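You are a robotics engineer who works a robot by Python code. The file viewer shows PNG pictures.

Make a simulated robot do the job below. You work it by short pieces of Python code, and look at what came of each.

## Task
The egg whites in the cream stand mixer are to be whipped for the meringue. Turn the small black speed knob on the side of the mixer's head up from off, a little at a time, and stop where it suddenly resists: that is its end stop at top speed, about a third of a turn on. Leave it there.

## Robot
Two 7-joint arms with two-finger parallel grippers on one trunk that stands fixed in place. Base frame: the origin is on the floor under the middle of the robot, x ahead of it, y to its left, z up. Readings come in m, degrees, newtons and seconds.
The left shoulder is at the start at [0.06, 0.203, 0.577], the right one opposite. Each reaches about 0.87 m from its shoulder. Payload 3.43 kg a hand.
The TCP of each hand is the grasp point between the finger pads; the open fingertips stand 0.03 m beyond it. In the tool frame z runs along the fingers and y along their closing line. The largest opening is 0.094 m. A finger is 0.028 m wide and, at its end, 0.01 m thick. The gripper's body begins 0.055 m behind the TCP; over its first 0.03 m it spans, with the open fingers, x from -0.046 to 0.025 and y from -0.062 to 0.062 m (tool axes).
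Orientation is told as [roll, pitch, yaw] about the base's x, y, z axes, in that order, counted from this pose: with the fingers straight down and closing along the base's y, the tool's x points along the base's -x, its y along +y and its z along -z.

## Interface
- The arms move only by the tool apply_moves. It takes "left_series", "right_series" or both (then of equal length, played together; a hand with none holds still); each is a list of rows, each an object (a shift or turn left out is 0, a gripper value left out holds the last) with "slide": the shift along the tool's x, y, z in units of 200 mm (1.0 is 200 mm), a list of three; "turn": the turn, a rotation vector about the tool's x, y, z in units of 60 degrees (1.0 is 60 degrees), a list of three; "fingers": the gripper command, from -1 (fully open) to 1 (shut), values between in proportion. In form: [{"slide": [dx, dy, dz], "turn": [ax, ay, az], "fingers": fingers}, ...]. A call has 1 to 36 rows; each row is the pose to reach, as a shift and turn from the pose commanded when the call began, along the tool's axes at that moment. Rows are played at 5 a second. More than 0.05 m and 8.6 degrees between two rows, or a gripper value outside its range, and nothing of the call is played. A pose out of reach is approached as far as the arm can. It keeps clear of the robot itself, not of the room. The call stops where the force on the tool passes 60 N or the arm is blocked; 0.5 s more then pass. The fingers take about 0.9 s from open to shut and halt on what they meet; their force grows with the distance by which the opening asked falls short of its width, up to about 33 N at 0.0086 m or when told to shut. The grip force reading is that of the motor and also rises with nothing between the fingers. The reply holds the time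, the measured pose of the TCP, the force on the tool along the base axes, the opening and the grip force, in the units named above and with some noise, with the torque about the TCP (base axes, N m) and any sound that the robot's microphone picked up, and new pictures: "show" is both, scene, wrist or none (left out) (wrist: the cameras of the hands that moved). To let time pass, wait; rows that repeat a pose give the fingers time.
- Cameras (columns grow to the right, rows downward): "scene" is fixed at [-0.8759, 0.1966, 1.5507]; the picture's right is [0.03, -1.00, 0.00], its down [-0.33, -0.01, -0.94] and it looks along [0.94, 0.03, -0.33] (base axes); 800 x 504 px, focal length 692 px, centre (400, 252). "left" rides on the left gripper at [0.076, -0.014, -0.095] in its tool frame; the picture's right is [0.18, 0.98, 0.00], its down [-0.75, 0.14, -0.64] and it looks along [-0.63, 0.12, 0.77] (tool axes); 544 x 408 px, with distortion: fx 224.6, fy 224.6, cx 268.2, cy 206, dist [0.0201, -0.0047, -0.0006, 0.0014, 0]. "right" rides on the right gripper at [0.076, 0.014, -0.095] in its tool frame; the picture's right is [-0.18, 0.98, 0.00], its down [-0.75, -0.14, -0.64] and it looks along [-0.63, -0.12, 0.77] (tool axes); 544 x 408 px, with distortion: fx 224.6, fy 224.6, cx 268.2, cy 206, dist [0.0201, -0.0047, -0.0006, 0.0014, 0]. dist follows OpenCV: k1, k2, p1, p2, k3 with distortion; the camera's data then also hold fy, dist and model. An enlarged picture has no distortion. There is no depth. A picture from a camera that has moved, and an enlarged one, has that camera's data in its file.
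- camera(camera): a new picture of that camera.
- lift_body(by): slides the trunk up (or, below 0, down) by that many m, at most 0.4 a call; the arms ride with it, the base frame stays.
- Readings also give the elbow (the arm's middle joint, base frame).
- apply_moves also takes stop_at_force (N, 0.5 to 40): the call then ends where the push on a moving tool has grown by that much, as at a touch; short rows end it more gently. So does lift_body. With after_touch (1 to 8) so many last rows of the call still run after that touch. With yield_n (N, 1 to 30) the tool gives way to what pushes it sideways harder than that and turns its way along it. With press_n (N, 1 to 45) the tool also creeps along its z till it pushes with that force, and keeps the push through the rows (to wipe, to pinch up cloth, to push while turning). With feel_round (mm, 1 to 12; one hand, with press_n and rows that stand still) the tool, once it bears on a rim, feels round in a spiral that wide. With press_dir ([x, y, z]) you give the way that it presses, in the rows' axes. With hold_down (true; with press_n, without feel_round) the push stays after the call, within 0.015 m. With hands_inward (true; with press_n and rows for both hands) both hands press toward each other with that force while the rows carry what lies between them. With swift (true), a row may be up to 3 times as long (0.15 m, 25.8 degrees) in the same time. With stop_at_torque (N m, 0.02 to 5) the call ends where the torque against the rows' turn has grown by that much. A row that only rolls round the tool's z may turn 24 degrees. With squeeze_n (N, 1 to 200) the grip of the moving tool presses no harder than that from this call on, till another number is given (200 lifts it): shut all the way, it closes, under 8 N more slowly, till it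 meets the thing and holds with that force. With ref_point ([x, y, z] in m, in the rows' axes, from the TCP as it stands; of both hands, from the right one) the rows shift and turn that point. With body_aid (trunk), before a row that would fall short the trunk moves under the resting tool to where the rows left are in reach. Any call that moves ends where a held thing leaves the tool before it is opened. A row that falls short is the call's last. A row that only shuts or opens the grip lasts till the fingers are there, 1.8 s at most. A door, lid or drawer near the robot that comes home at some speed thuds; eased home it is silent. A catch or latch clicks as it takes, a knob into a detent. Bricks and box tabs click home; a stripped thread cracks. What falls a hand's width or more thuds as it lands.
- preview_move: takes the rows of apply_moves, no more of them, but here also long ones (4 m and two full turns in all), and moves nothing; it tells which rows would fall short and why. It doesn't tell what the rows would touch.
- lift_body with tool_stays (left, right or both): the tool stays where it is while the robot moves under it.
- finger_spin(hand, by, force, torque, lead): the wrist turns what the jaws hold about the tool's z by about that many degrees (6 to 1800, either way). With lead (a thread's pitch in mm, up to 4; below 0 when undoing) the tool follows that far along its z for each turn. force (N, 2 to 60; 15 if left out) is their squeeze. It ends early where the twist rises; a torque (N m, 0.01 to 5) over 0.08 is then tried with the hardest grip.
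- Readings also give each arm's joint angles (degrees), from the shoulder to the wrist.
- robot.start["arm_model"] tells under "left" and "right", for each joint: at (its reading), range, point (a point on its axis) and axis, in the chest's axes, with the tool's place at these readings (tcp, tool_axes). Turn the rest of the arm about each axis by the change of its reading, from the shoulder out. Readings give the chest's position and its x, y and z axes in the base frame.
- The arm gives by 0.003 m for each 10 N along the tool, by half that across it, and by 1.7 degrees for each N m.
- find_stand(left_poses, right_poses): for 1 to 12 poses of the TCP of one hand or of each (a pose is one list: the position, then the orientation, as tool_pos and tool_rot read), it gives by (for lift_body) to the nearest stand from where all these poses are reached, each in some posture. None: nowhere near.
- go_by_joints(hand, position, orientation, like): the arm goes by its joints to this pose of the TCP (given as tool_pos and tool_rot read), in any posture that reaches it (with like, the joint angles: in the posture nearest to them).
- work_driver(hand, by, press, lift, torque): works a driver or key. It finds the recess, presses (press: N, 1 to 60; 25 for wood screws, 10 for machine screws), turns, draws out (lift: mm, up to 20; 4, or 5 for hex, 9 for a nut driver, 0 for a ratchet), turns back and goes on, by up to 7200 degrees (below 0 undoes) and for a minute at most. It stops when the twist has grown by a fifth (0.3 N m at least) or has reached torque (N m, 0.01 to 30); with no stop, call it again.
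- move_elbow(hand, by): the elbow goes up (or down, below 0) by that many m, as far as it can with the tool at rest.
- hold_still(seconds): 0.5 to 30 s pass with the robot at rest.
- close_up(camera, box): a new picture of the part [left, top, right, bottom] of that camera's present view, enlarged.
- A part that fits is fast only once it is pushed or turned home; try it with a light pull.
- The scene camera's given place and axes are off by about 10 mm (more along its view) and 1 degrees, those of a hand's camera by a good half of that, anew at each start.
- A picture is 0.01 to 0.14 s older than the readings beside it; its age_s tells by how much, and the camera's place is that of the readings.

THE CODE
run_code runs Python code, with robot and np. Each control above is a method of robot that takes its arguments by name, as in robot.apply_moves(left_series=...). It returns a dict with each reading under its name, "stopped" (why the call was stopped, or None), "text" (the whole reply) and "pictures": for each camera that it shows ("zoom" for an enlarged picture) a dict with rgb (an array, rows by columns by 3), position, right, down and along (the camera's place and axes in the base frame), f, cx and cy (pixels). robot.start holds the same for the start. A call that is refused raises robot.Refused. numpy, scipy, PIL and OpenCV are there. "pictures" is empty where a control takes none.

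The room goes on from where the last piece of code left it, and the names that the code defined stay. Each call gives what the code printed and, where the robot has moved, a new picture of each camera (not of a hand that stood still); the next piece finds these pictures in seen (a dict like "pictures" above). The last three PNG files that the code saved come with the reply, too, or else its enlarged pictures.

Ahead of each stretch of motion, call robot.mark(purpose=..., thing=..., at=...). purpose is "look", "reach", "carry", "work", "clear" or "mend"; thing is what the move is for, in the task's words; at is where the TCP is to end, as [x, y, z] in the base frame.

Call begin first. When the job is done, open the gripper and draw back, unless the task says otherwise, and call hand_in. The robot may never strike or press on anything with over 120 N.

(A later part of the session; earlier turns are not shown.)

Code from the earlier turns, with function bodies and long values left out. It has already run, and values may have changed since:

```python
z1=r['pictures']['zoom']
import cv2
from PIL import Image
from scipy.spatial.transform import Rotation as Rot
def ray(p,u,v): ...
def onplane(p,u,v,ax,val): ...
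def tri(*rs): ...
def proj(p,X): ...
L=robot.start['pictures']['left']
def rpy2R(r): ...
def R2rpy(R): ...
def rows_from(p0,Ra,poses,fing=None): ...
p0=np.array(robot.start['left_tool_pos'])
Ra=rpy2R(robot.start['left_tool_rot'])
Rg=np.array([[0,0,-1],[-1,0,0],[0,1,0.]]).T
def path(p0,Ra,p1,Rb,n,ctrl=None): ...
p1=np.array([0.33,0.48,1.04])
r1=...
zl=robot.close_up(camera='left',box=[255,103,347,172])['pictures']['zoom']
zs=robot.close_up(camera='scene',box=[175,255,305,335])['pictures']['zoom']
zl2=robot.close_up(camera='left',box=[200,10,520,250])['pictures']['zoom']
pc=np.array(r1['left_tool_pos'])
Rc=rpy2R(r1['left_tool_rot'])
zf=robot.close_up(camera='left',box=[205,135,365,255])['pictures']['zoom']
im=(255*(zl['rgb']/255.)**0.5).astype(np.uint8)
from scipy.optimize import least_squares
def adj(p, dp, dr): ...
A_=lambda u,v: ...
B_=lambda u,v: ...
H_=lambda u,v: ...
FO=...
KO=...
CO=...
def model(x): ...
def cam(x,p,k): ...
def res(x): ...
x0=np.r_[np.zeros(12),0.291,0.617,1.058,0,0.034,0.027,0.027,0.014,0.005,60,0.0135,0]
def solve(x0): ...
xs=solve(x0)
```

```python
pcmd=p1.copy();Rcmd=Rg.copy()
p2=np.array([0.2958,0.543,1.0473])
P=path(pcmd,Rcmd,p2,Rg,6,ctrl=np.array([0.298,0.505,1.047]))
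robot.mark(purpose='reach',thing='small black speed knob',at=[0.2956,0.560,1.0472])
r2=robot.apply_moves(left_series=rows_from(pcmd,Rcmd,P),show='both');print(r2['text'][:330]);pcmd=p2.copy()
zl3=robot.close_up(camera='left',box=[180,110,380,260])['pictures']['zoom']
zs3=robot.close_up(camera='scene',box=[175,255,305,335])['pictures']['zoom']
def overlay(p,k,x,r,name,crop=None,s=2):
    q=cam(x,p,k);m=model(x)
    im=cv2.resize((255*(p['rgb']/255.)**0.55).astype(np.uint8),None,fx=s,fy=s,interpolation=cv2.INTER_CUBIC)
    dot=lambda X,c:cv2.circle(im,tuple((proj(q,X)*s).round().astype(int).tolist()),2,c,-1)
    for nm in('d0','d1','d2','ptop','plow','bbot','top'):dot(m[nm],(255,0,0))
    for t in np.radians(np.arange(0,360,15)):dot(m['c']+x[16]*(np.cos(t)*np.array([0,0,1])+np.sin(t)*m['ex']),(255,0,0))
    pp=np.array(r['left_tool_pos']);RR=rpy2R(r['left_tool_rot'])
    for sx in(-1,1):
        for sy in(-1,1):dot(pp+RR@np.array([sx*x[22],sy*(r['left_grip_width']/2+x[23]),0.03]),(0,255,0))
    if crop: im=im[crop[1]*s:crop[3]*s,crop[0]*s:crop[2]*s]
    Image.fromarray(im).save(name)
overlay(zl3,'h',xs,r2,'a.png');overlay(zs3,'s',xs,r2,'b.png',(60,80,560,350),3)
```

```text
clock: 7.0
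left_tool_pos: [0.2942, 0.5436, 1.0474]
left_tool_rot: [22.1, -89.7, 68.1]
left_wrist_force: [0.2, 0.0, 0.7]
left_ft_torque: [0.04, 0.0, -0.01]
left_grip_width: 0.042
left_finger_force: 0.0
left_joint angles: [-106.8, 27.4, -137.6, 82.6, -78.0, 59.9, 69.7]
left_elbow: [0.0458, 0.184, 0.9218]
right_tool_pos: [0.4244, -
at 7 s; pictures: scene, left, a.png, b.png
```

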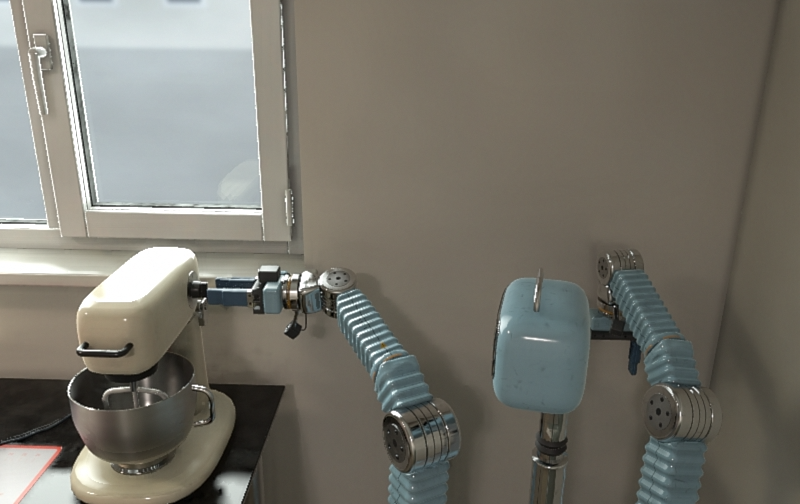

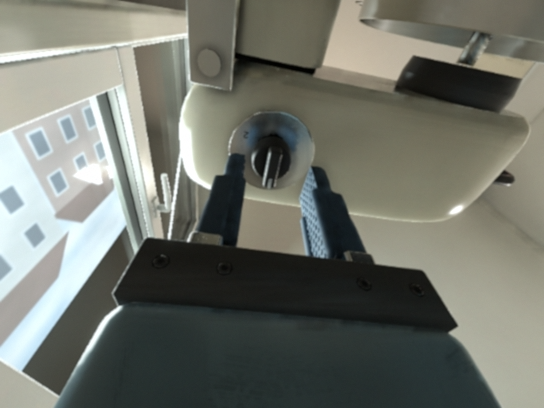

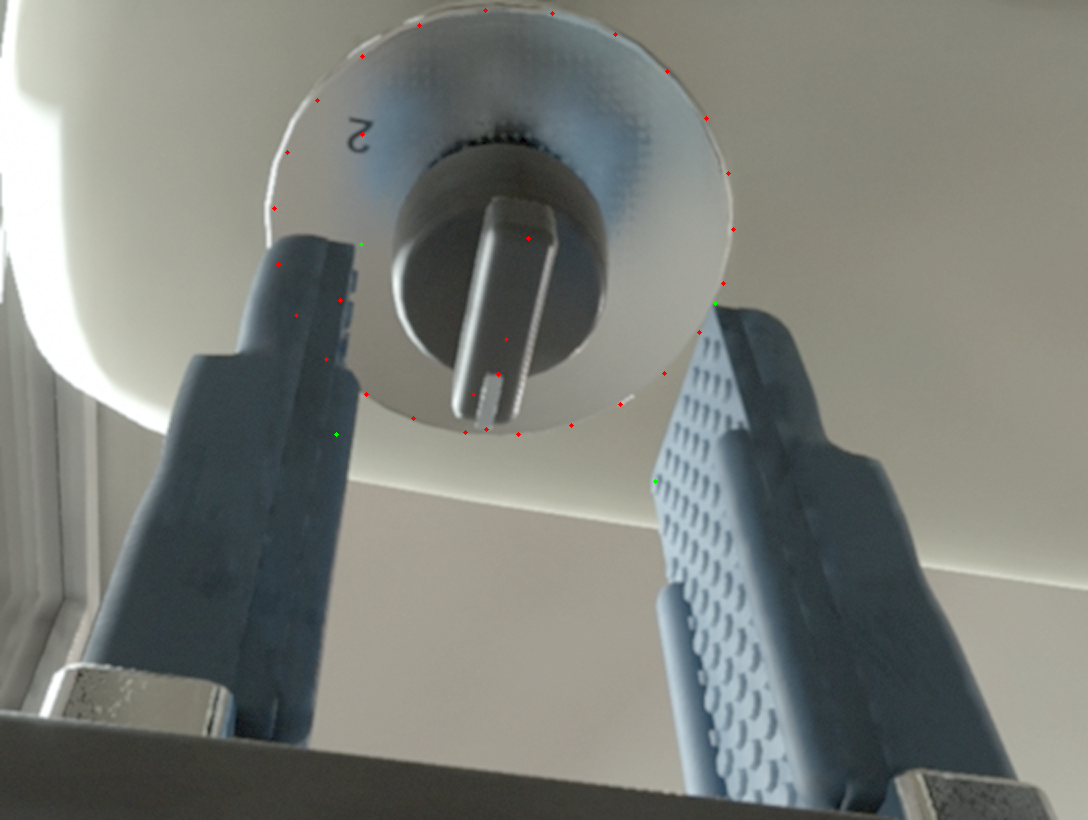

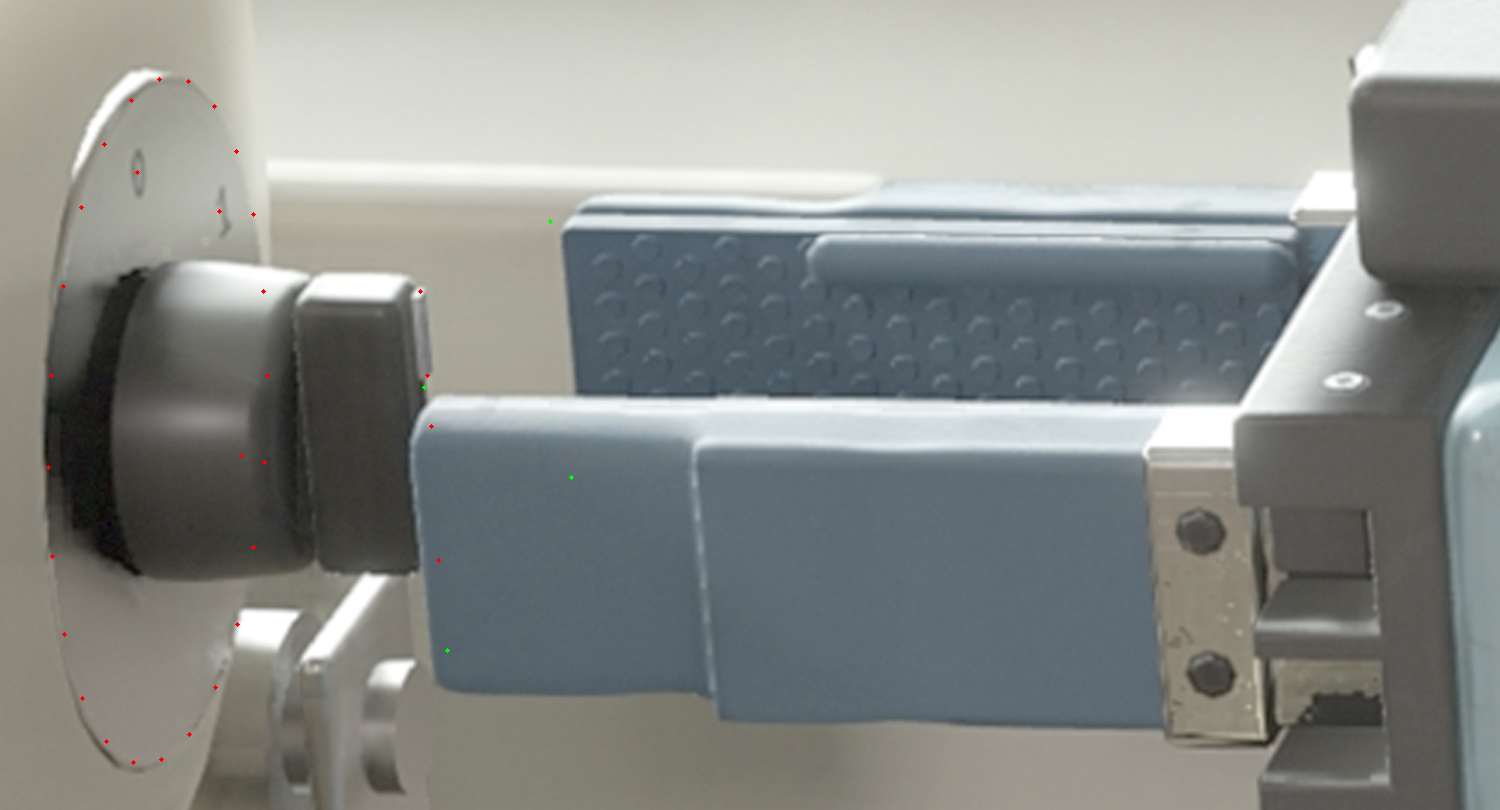

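```python
rc=robot.camera(camera='left');print(rc['text'])
print(r2['pictures']['left']['position'],zl3['position'],rc['pictures']['left']['position'],zl3['along'],r2['pictures']['left']['along'])
pc2=np.array(r2['left_tool_pos']);Rc2=rpy2R(r2['left_tool_rot']);print(Rc2)
FO=FO[:6]+[f[:-1]+(4,) for f in FO[6:8]]+[(zs3,'s',(pc2,Rc2),0.021,-1,-1,B_(562,231),1.5),(zs3,'s',(pc2,Rc2),0.021,-1,1,B_(435,394),2)]
KO+=[(zl3,'h','d2',H_(360,135),1),(zl3,'h','ptop',H_(482,429),1),(zl3,'h','plow',H_(493,375),1),(zl3,'h','bbot',H_(524,238),2)]
CO+=[(zl3,'h',[H_(*q) for q in[(272,200),(290,135),(360,55),(490,10),(620,36),(706,119),(731,225),(700,330),(620,404),(510,434),(410,418)]],1.5)]
xs=solve(xs)
```

```text
taken
[0.3096 0.4477 0.9725] [0.3096 0.4477 0.9725] [0.3096 0.4477 0.9725] [-0.1207  0.7693  0.6275] [-0.1207  0.7693  0.6275]
[[-0.002  -1.     -0.0035]
 [-0.0049 -0.0035  1.    ]
 [-1.      0.002  -0.0049]]
[-0.0024 -0.0006 -0.0095  0.6798 -0.5203  0.1853 -0.0045  0.003   0.0157
 -0.2094  0.3349 -0.6769  0.2958  0.6088  1.0479  0.2104  0.034   0.0264
  0.027   0.0145  0.0055 60.1764  0.0138  0.0006] 
 [0.0005 0.0004 0.0009 0.137  0.1706 0.1648 0.0061 0.0065 0.0076 0.2894
 0.2643 0.2581 0.0002 0.0004 0.0003 0.2714 0.0002 0.0002 0.0003 0.0002
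 0.0002 0.2756 0.0002 0.0002] 
 28.313539266421124 [-0.6 -0.2 -2.4  1.5 -1.2  0.4 -0.6  0.4  1.  -0.3  0.5 -1.   0.3  1.1
 -0.7 -1.2  1.1 -1.2 -0.4  0.5  0.8  1.5 -1.1  0.8 -0.  -0.6  0.8  0.6
  0.8  0.6 -0.7 -0.3 -0.1  0.1  0.1 -1.5 -0.8 -0.7 -0.9 -0.1 -1.4  0.5
 -0.2 -0.   0.4  0.6 -0.6  0.1 -0.8  0.2 -0.4  0.8 -0.3 -0.4  1.3  0.7
 -0.3 -0.5  0.6 -0.2  1.  -0.3  0.1  0.1 -0.9  0.   1.2  1.   0.6  0.3
  0.   0.4 -0.  -0.3  1.2  0.5 -0.7  0.6 -0.5 -0.2  0.3 -0.  -0.6 -0.5
  1.4  0.2 -1.3 -1.6 -0.1  0.9 -0.3 -0.7 -0.   0.2 -0.8 -0.7  0.  -0.5
 -0.3  0.  -0.2]
{'c': array([0.2958, 0.6088, 1.0479]), 'ax': array([-0.0037,  1.    ,  0.    ]), 'ex': array([1.    , 0.0037, 0.    ]), 'd0': array([0.2958, 0.6088, 1.0742]), 'd1': array([0.3187, 0.6089, 1.061 ]), 'd2': array([0.3185, 0.6089, 1.0345]), 'ptop': array([0.2959, 0.5818, 1.0623]), 'plow': array([0.2959, 0.5818, 1.0533]), 'bbot': array([0.2959, 0.5822, 1.0334]), 'top': array([0.2959, 0.5818, 1.0479])}
at 7 s; pictures: none, as the robot has not moved
```

```python
def brief(r):
    print({k:r[k] for k in r if k in('stopped','clock','left_tool_pos','left_wrist_force','left_ft_torque','left_grip_width','left_finger_force','left_joint angles')})
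    RR=rpy2R(r['left_tool_rot']);print('  rot from grasp',Rot.from_matrix(Rg.T@RR).as_rotvec(degrees=True).round(1),'z',RR[:,2])
    for l in r['text'].splitlines():
        if not l.startswith(('left_','right_','clock','chest','trunk','left joints')):print('  >>',l)
p3=pcmd+np.array([0.0015,0.017,0.0005])
P=path(pcmd,Rcmd,p3,Rg,4)
robot.mark(purpose='reach',thing='small black speed knob',at=[0.2959,0.5605,1.0479])
r3=robot.apply_moves(left_series=rows_from(pcmd,Rcmd,P,[0.22,0.35,0.48,0.6]),stop_at_force=5);brief(r3);pcmd=p3.copy()
zl4=robot.close_up(camera='left',box=[180,110,380,260])['pictures']['zoom']
zs4=robot.close_up(camera='scene',box=[175,255,305,335])['pictures']['zoom']
overlay(zl4,'h',xs,r3,'a.png');overlay(zs4,'s',xs,r3,'b.png',(60,80,560,350),3)
```

```text
{'stopped': None, 'clock': 8.2, 'left_tool_pos': [0.2951, 0.5596, 1.0483], 'left_wrist_force': [0.1, -0.2, 0.7], 'left_ft_torque': [-0.03, -0.05, -0.02], 'left_grip_width': 0.0188, 'left_finger_force': 0.0, 'left_joint angles': [-105.4, 25.5, -137.5, 80.7, -78.4, 58.7, 69.5]}
  rot from grasp [-0.1  0.3  0. ] z [-0.0017  1.     -0.0052]
at 8 s; pictures: scene, left, a.png, b.png
```

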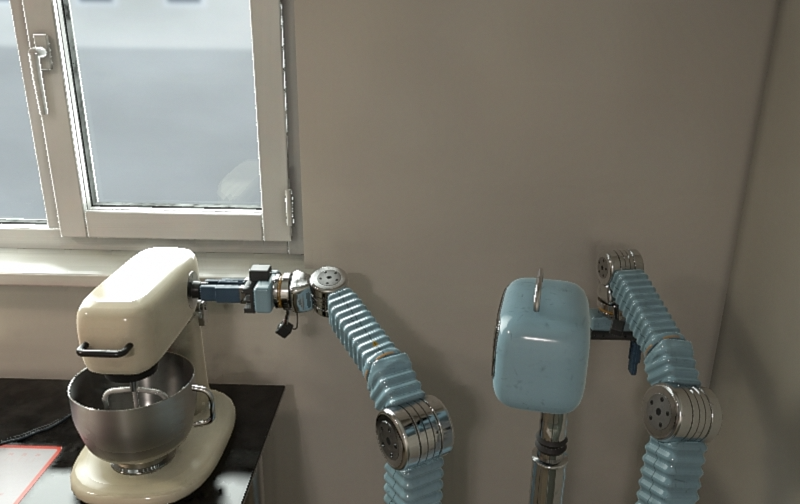

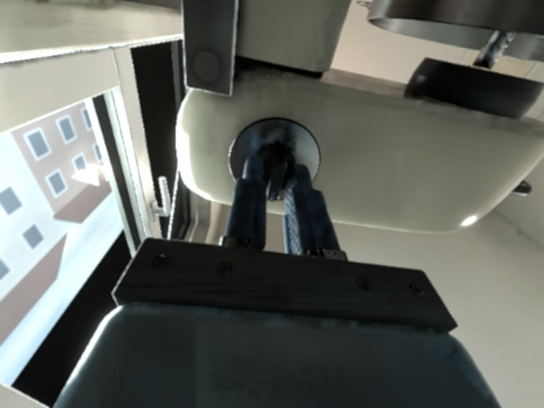

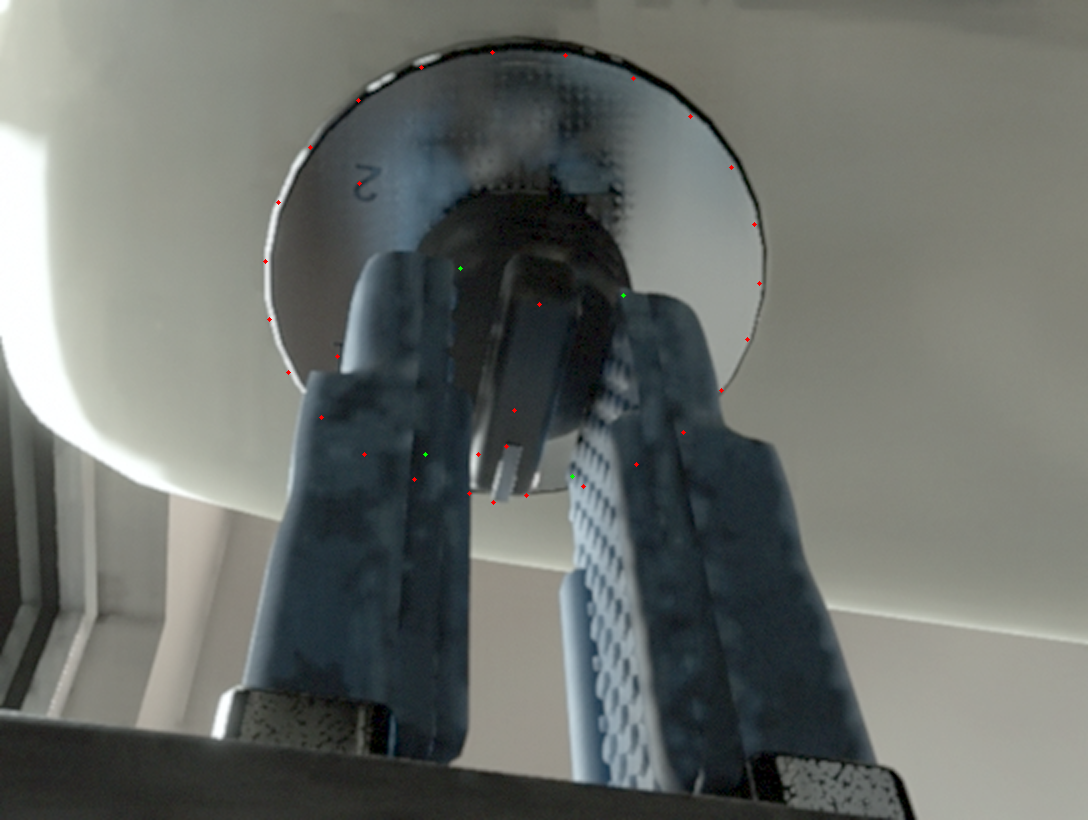

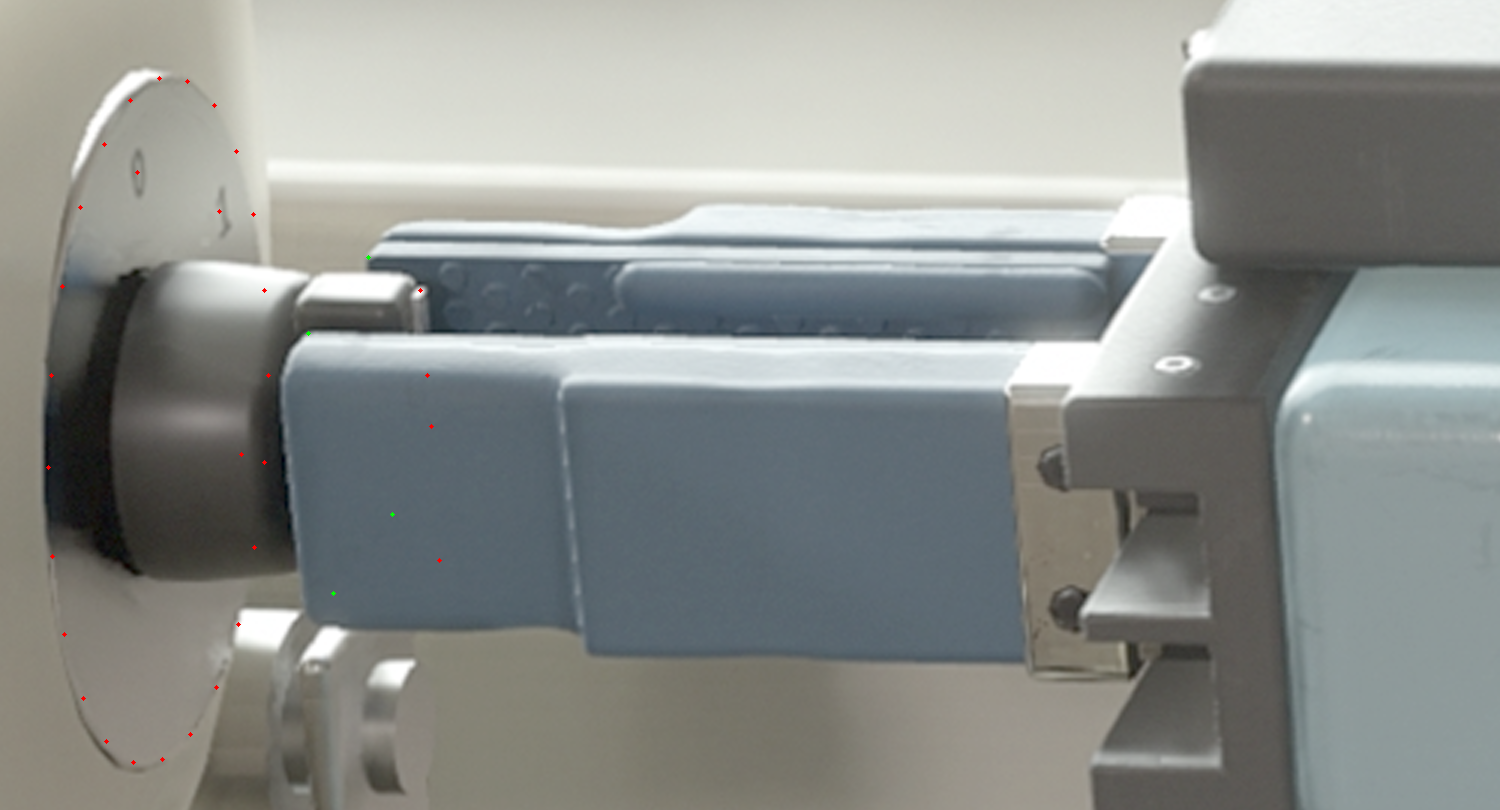

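```python
r4=robot.apply_moves(left_series=[{'fingers':1}],squeeze_n=20);brief(r4)
```

```text
{'stopped': None, 'clock': 9.2, 'left_tool_pos': [0.2941, 0.5589, 1.0477], 'left_wrist_force': [-0.2, -0.3, 0.3], 'left_ft_torque': [-0.07, 0.01, 0.06], 'left_grip_width': 0.0089, 'left_finger_force': 22.2, 'left_joint angles': [-105.4, 25.6, -137.7, 80.7, -78.3, 58.7, 69.3]}
  rot from grasp [-0.4  0.4  0.1] z [-0.007   1.     -0.0066]
at 9 s; pictures: scene, left
```

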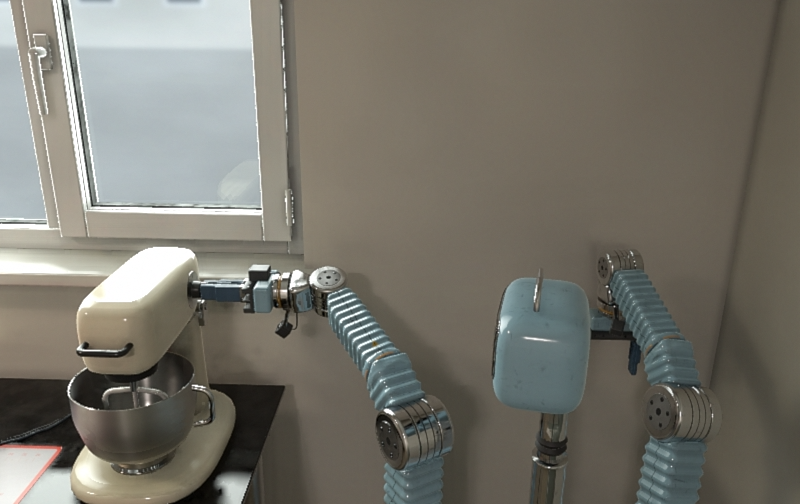

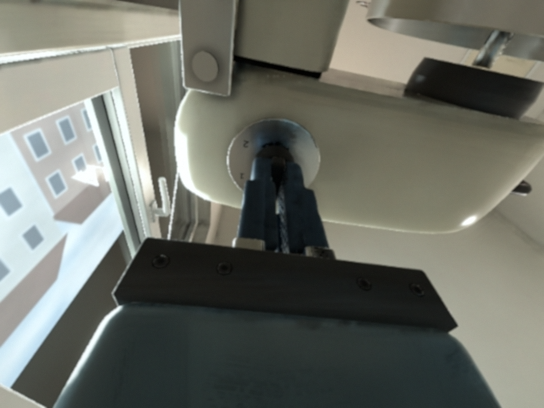

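```python
robot.mark(purpose='work',thing='small black speed knob',at=[0.295,0.5595,1.048])
def turn(deg,step,tq,slide=(0,0,0)):
    n=int(round(deg/step))
    rows=[{'turn':[0,0,deg*i/n/60],'slide':(np.array(slide)*i/n/0.2).tolist()} for i in range(1,n+1)]
    r=robot.apply_moves(left_series=rows,stop_at_torque=tq);brief(r);return r
r5=turn(30,5,0.25)
z=robot.close_up(camera='scene',box=[175,255,305,335])
```

```text
{'stopped': None, 'clock': 10.8, 'left_tool_pos': [0.2941, 0.5589, 1.0476], 'left_wrist_force': [-2.3, 1.0, 0.8], 'left_ft_torque': [0.08, -0.01, -0.03], 'left_grip_width': 0.0089, 'left_finger_force': 21.8, 'left_joint angles': [-103.9, 26.3, -137.5, 81.1, -77.4, 57.5, 39.5]}
  rot from grasp [-0.1  0.2 30.1] z [-0.0025  1.     -0.0026]
at 11 s; pictures: scene, left, 028_zoom.png
```

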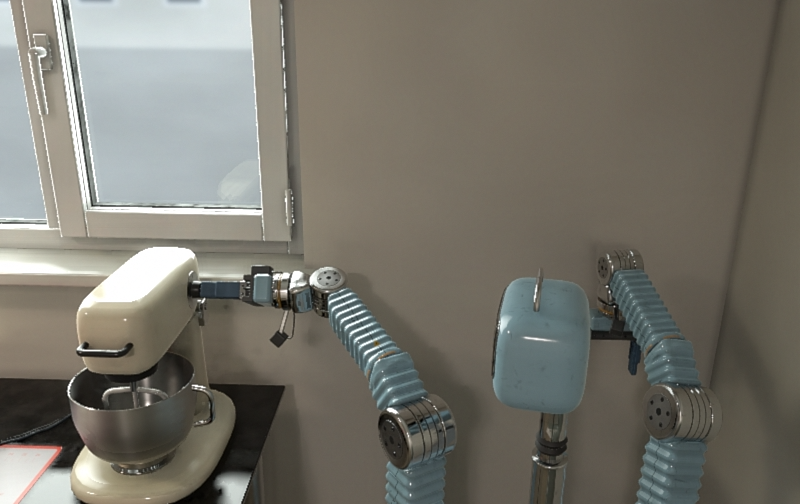

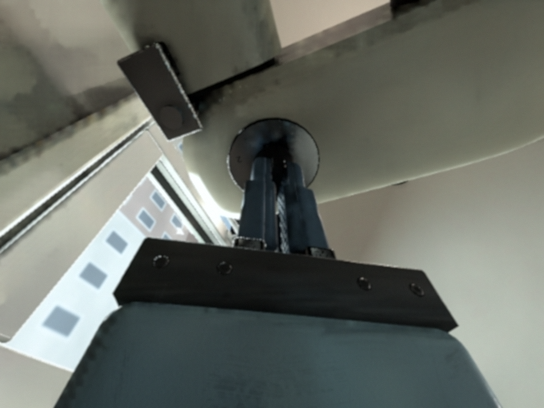

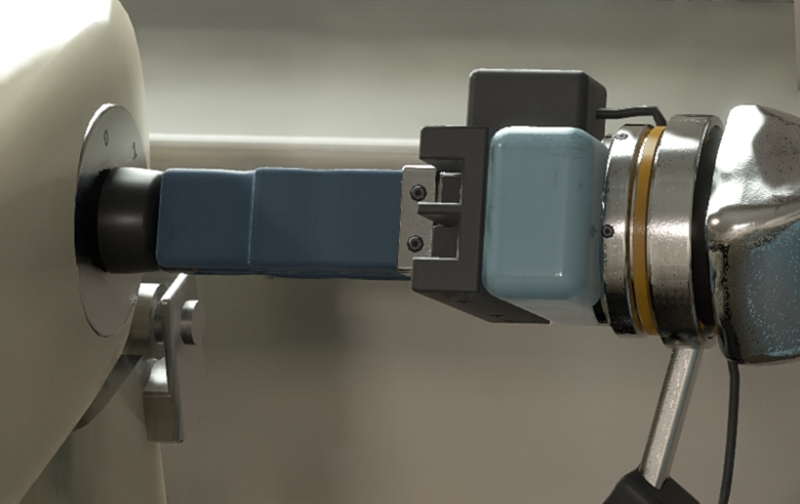

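```python
r6=turn(30,5,0.25)
z=robot.close_up(camera='scene',box=[60,240,320,470])
```

```text
{'stopped': None, 'clock': 12.4, 'left_tool_pos': [0.2941, 0.5589, 1.0477], 'left_wrist_force': [-1.4, 0.0, -0.1], 'left_ft_torque': [-0.05, 0.0, 0.06], 'left_grip_width': 0.0089, 'left_finger_force': 22.1, 'left_joint angles': [-106.8, 25.1, -137.9, 81.0, -79.6, 59.4, 9.8]}
  rot from grasp [-0.1  0.3 60.2] z [-0.0035  1.     -0.003 ]
  >> heard: click
at 13 s; pictures: scene, left, 031_zoom.png
```

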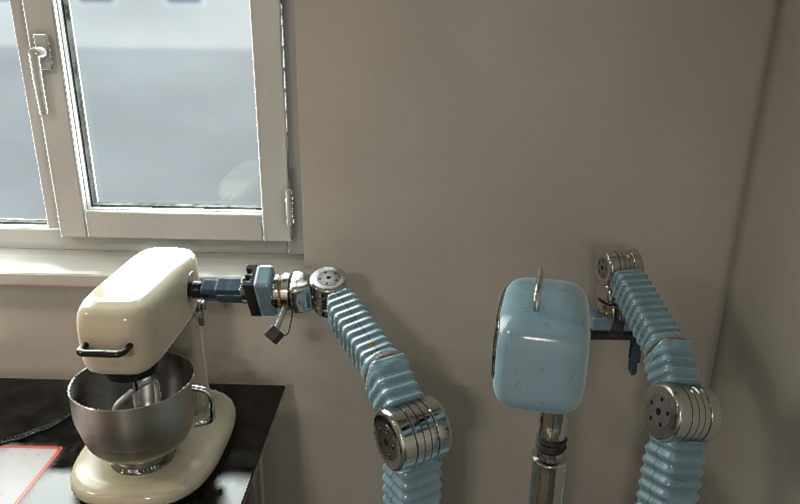

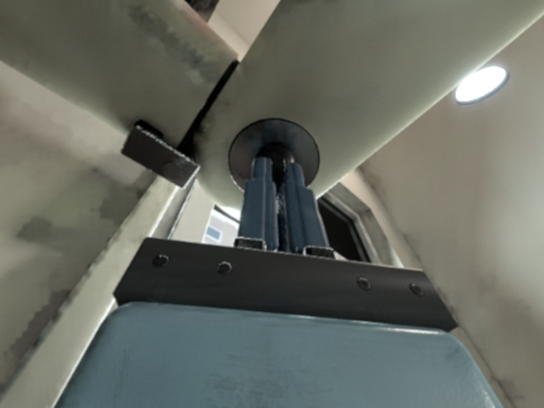

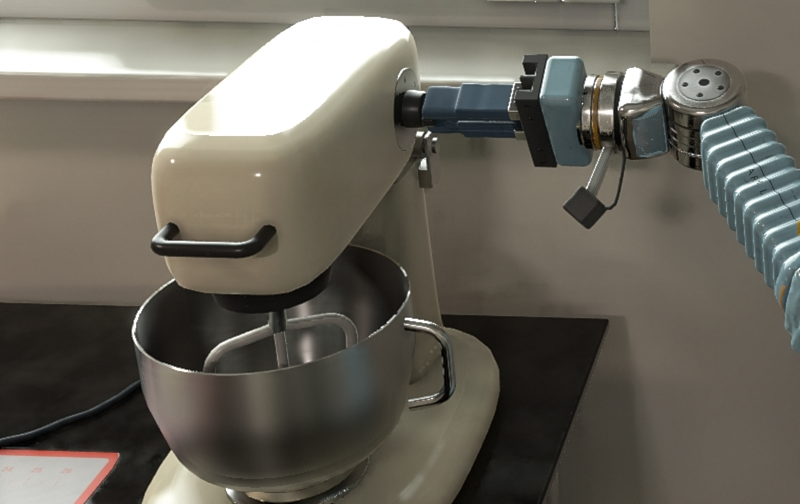

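```python
r7=turn(30,5,0.25)
if r7['stopped'] is None and np.linalg.norm(r7['left_wrist_force'])<8 and abs(r7['left_ft_torque'][1])<0.15:
    r8=turn(20,4,0.2)
```

```text
{'stopped': None, 'clock': 17.8, 'left_tool_pos': [0.2941, 0.5589, 1.0477], 'left_wrist_force': [-1.5, 2.1, 0.3], 'left_ft_torque': [0.08, 0.04, 0.11], 'left_grip_width': 0.0089, 'left_finger_force': 22.2, 'left_joint angles': [-104.4, 26.1, -137.5, 80.9, -77.5, 57.9, -20.6]}
  rot from grasp [ 0.1  0.4 90. ] z [-0.0035  1.     -0.0052]
{'stopped': None, 'clock': 19.1, 'left_tool_pos': [0.2942, 0.5589, 1.0477], 'left_wrist_force': [-3.7, 1.1, -0.4], 'left_ft_torque': [0.11, 0.0, 0.08], 'left_grip_width': 0.0089, 'left_finger_force': 22.0, 'left_joint angles': [-105.4, 25.5, -137.5, 80.7, -78.5, 58.8, -40.5]}
  rot from grasp [  0.1   0.5 110. ] z [-0.0053  1.     -0.0049]
at 19 s; pictures: scene, left
```

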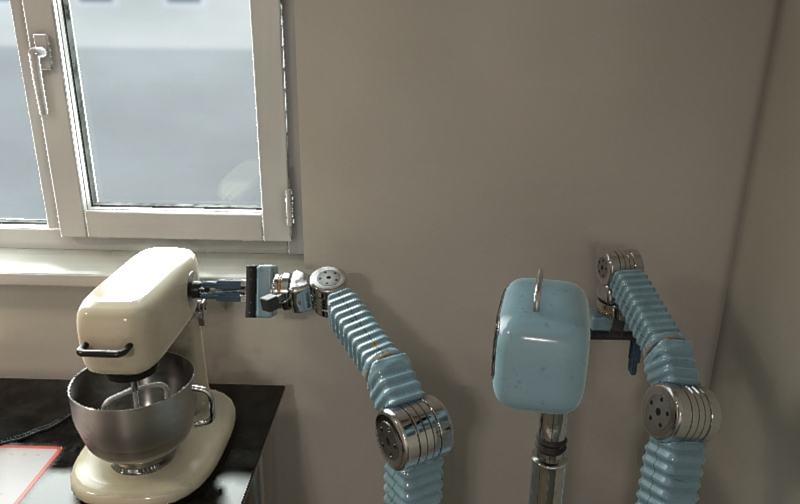

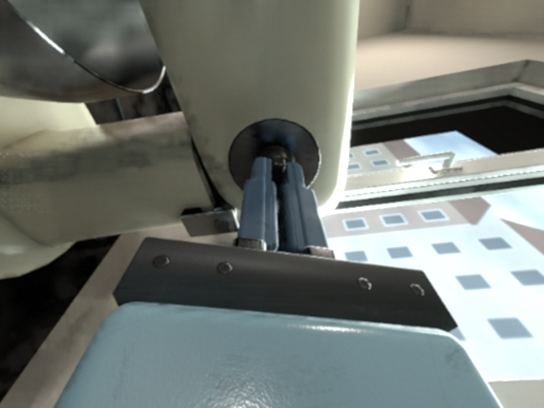

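```python
r9=turn(16,1,0.15)
```

```text
{'stopped': 'stopped in row 12 (left hand): the torque grew by the amount asked; the commanded pose is now the measured one', 'clock': 24.9, 'left_tool_pos': [0.2942, 0.5588, 1.0477], 'left_wrist_force': [-1.7, 1.8, 0.1], 'left_ft_torque': [0.06, -0.11, -0.05], 'left_grip_width': 0.0089, 'left_finger_force': 22.3, 'left_joint angles': [-106.5, 25.2, -137.8, 80.8, -79.3, 59.4, -50.3]}
  rot from grasp [  0.1   0.3 119.9] z [-0.0035  1.     -0.003 ]
  >> heard: click
  >> stopped in row 12 (left hand): the torque grew by the amount asked; the commanded pose is now the measured one
at 25 s; pictures: scene, left
```

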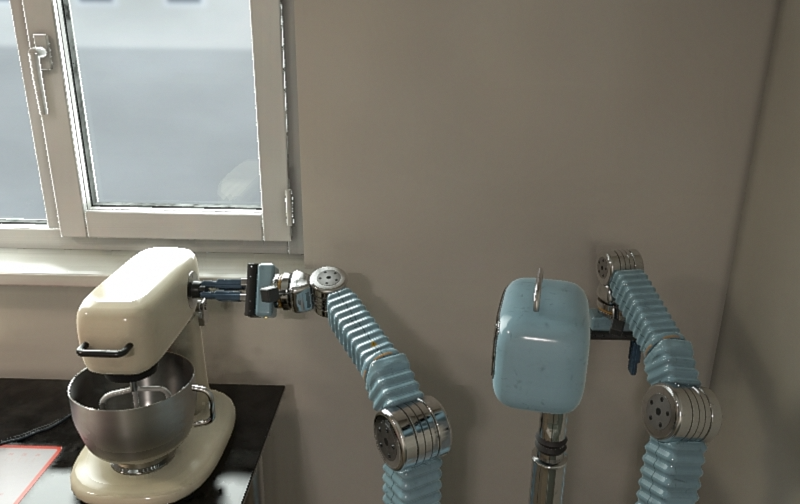

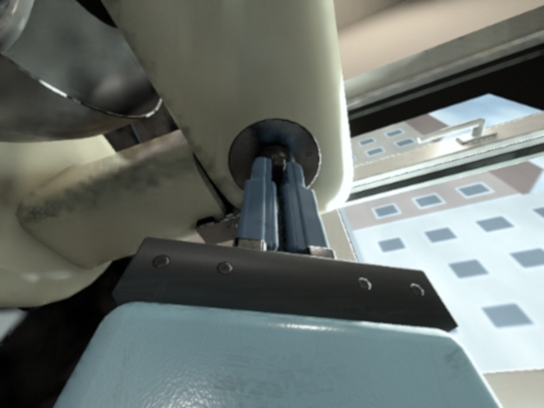

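```python
robot.mark(purpose='clear',thing='small black speed knob',at=[0.2945,0.449,1.048])
rows=[{'fingers':0.5}]+[{'slide':[0,0,-d/0.2],'fingers':f} for d,f in zip([0.008,0.024,0.046,0.070,0.092,0.105,0.11],[0.35,0.1,-0.2,-0.5,-0.8,-1,-1])]
r10=robot.apply_moves(left_series=rows);brief(r10)
zl5=robot.close_up(camera='left',box=[235,85,335,160])['pictures']['zoom']
zs5=robot.close_up(camera='scene',box=[175,255,305,335])['pictures']['zoom']
overlay(zl5,'h',xs,r10,'a.png');overlay(zs5,'s',xs,r10,'b.png',(60,80,560,350),3)
import time
ims=[]
for i in range(3):
    ims.append(robot.close_up(camera='scene',box=[65,345,215,440])['pictures']['zoom']['rgb'][::2,::2]);time.sleep(0.13)
Image.fromarray(np.hstack(ims)).save('c.png')
```

```text
{'stopped': None, 'clock': 28.1, 'left_tool_pos': [0.2954, 0.4513, 1.0482], 'left_wrist_force': [-0.5, 0.4, 0.7], 'left_ft_torque': [0.03, 0.02, 0.0], 'left_grip_width': 0.0939, 'left_finger_force': 0.1, 'left_joint angles': [-108.3, 35.6, -131.8, 86.4, -73.0, 68.0, -51.1]}
  rot from grasp [  0.4   0.4 120.3] z [-0.0027  1.     -0.0075]
at 30 s; pictures: scene, left, a.png, b.png, c.png
```

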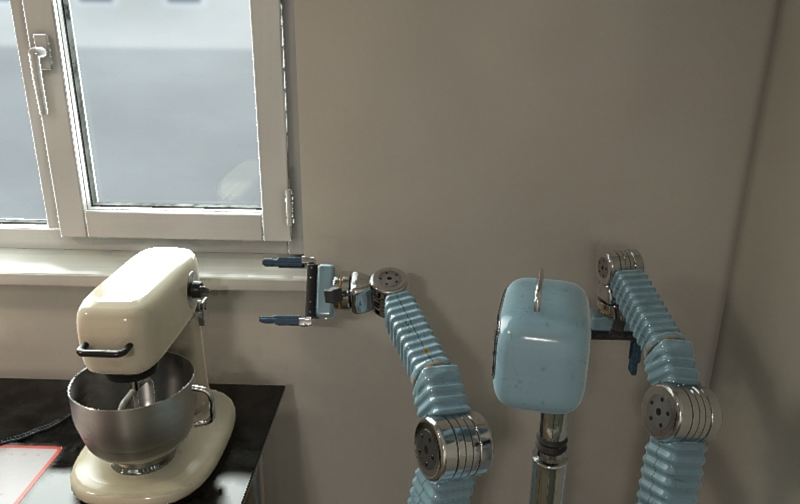

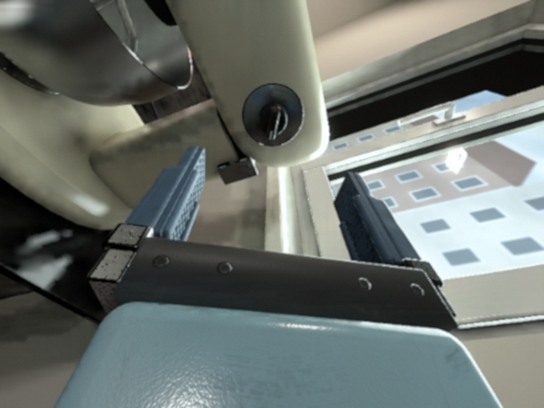

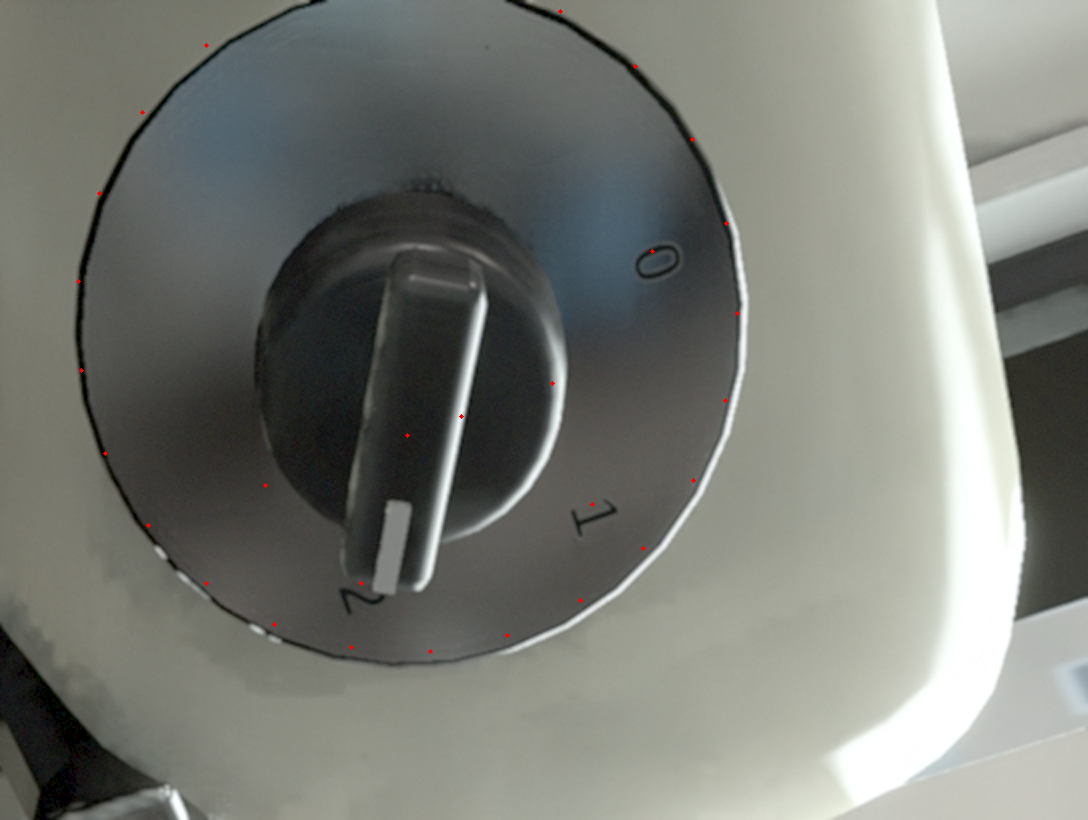

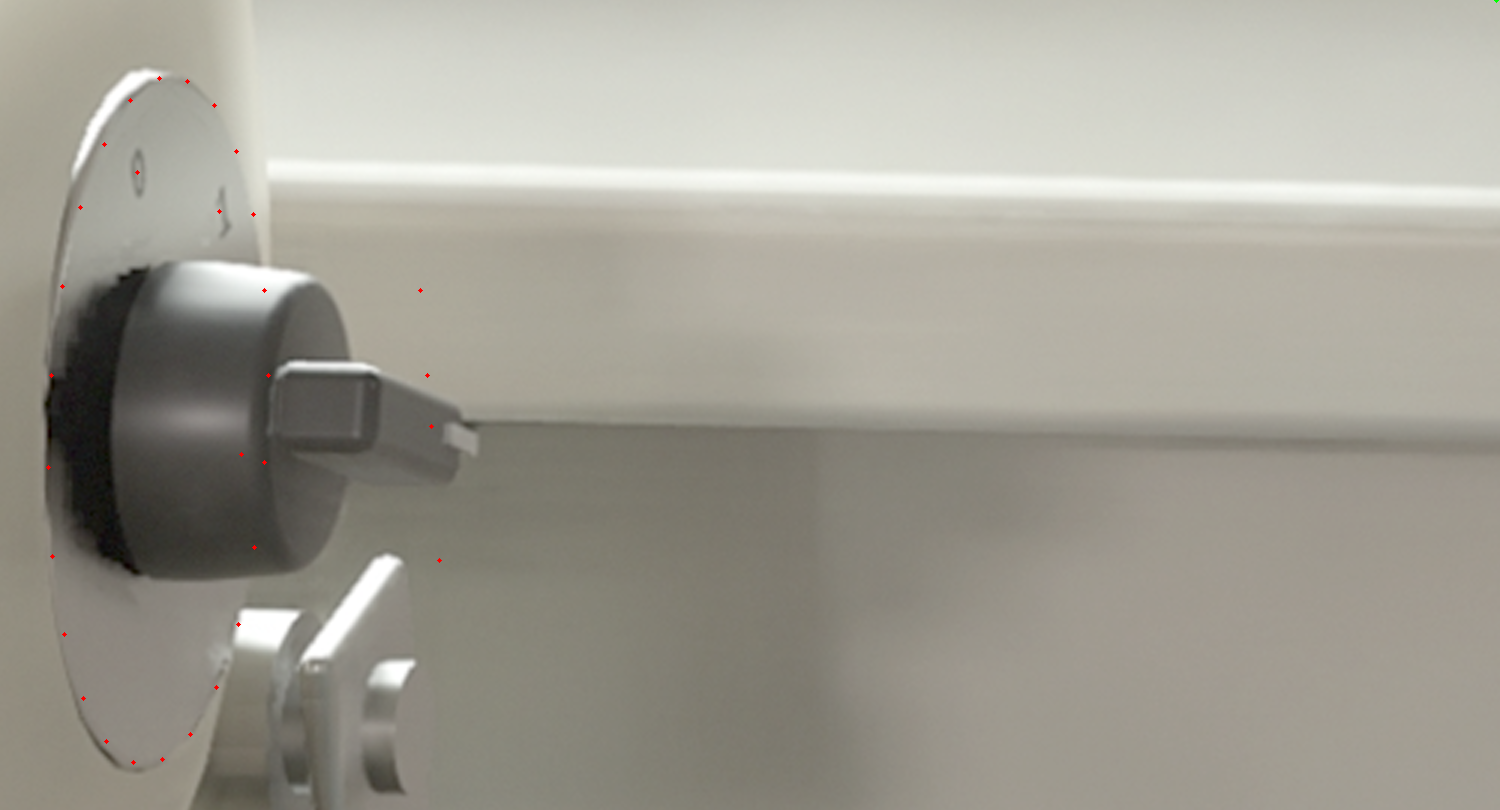

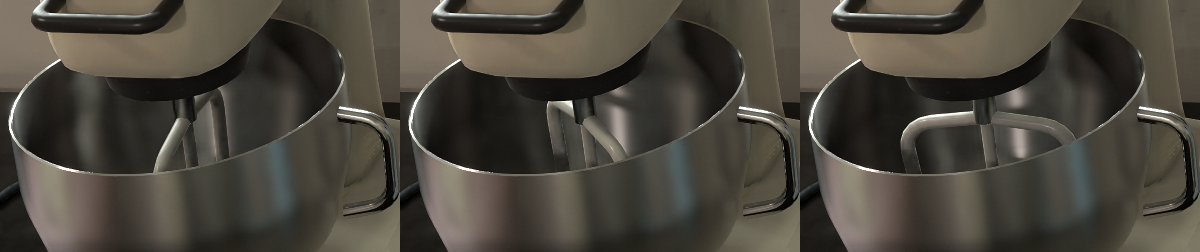

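Request:
hand_in()

```text
Handed in.
```

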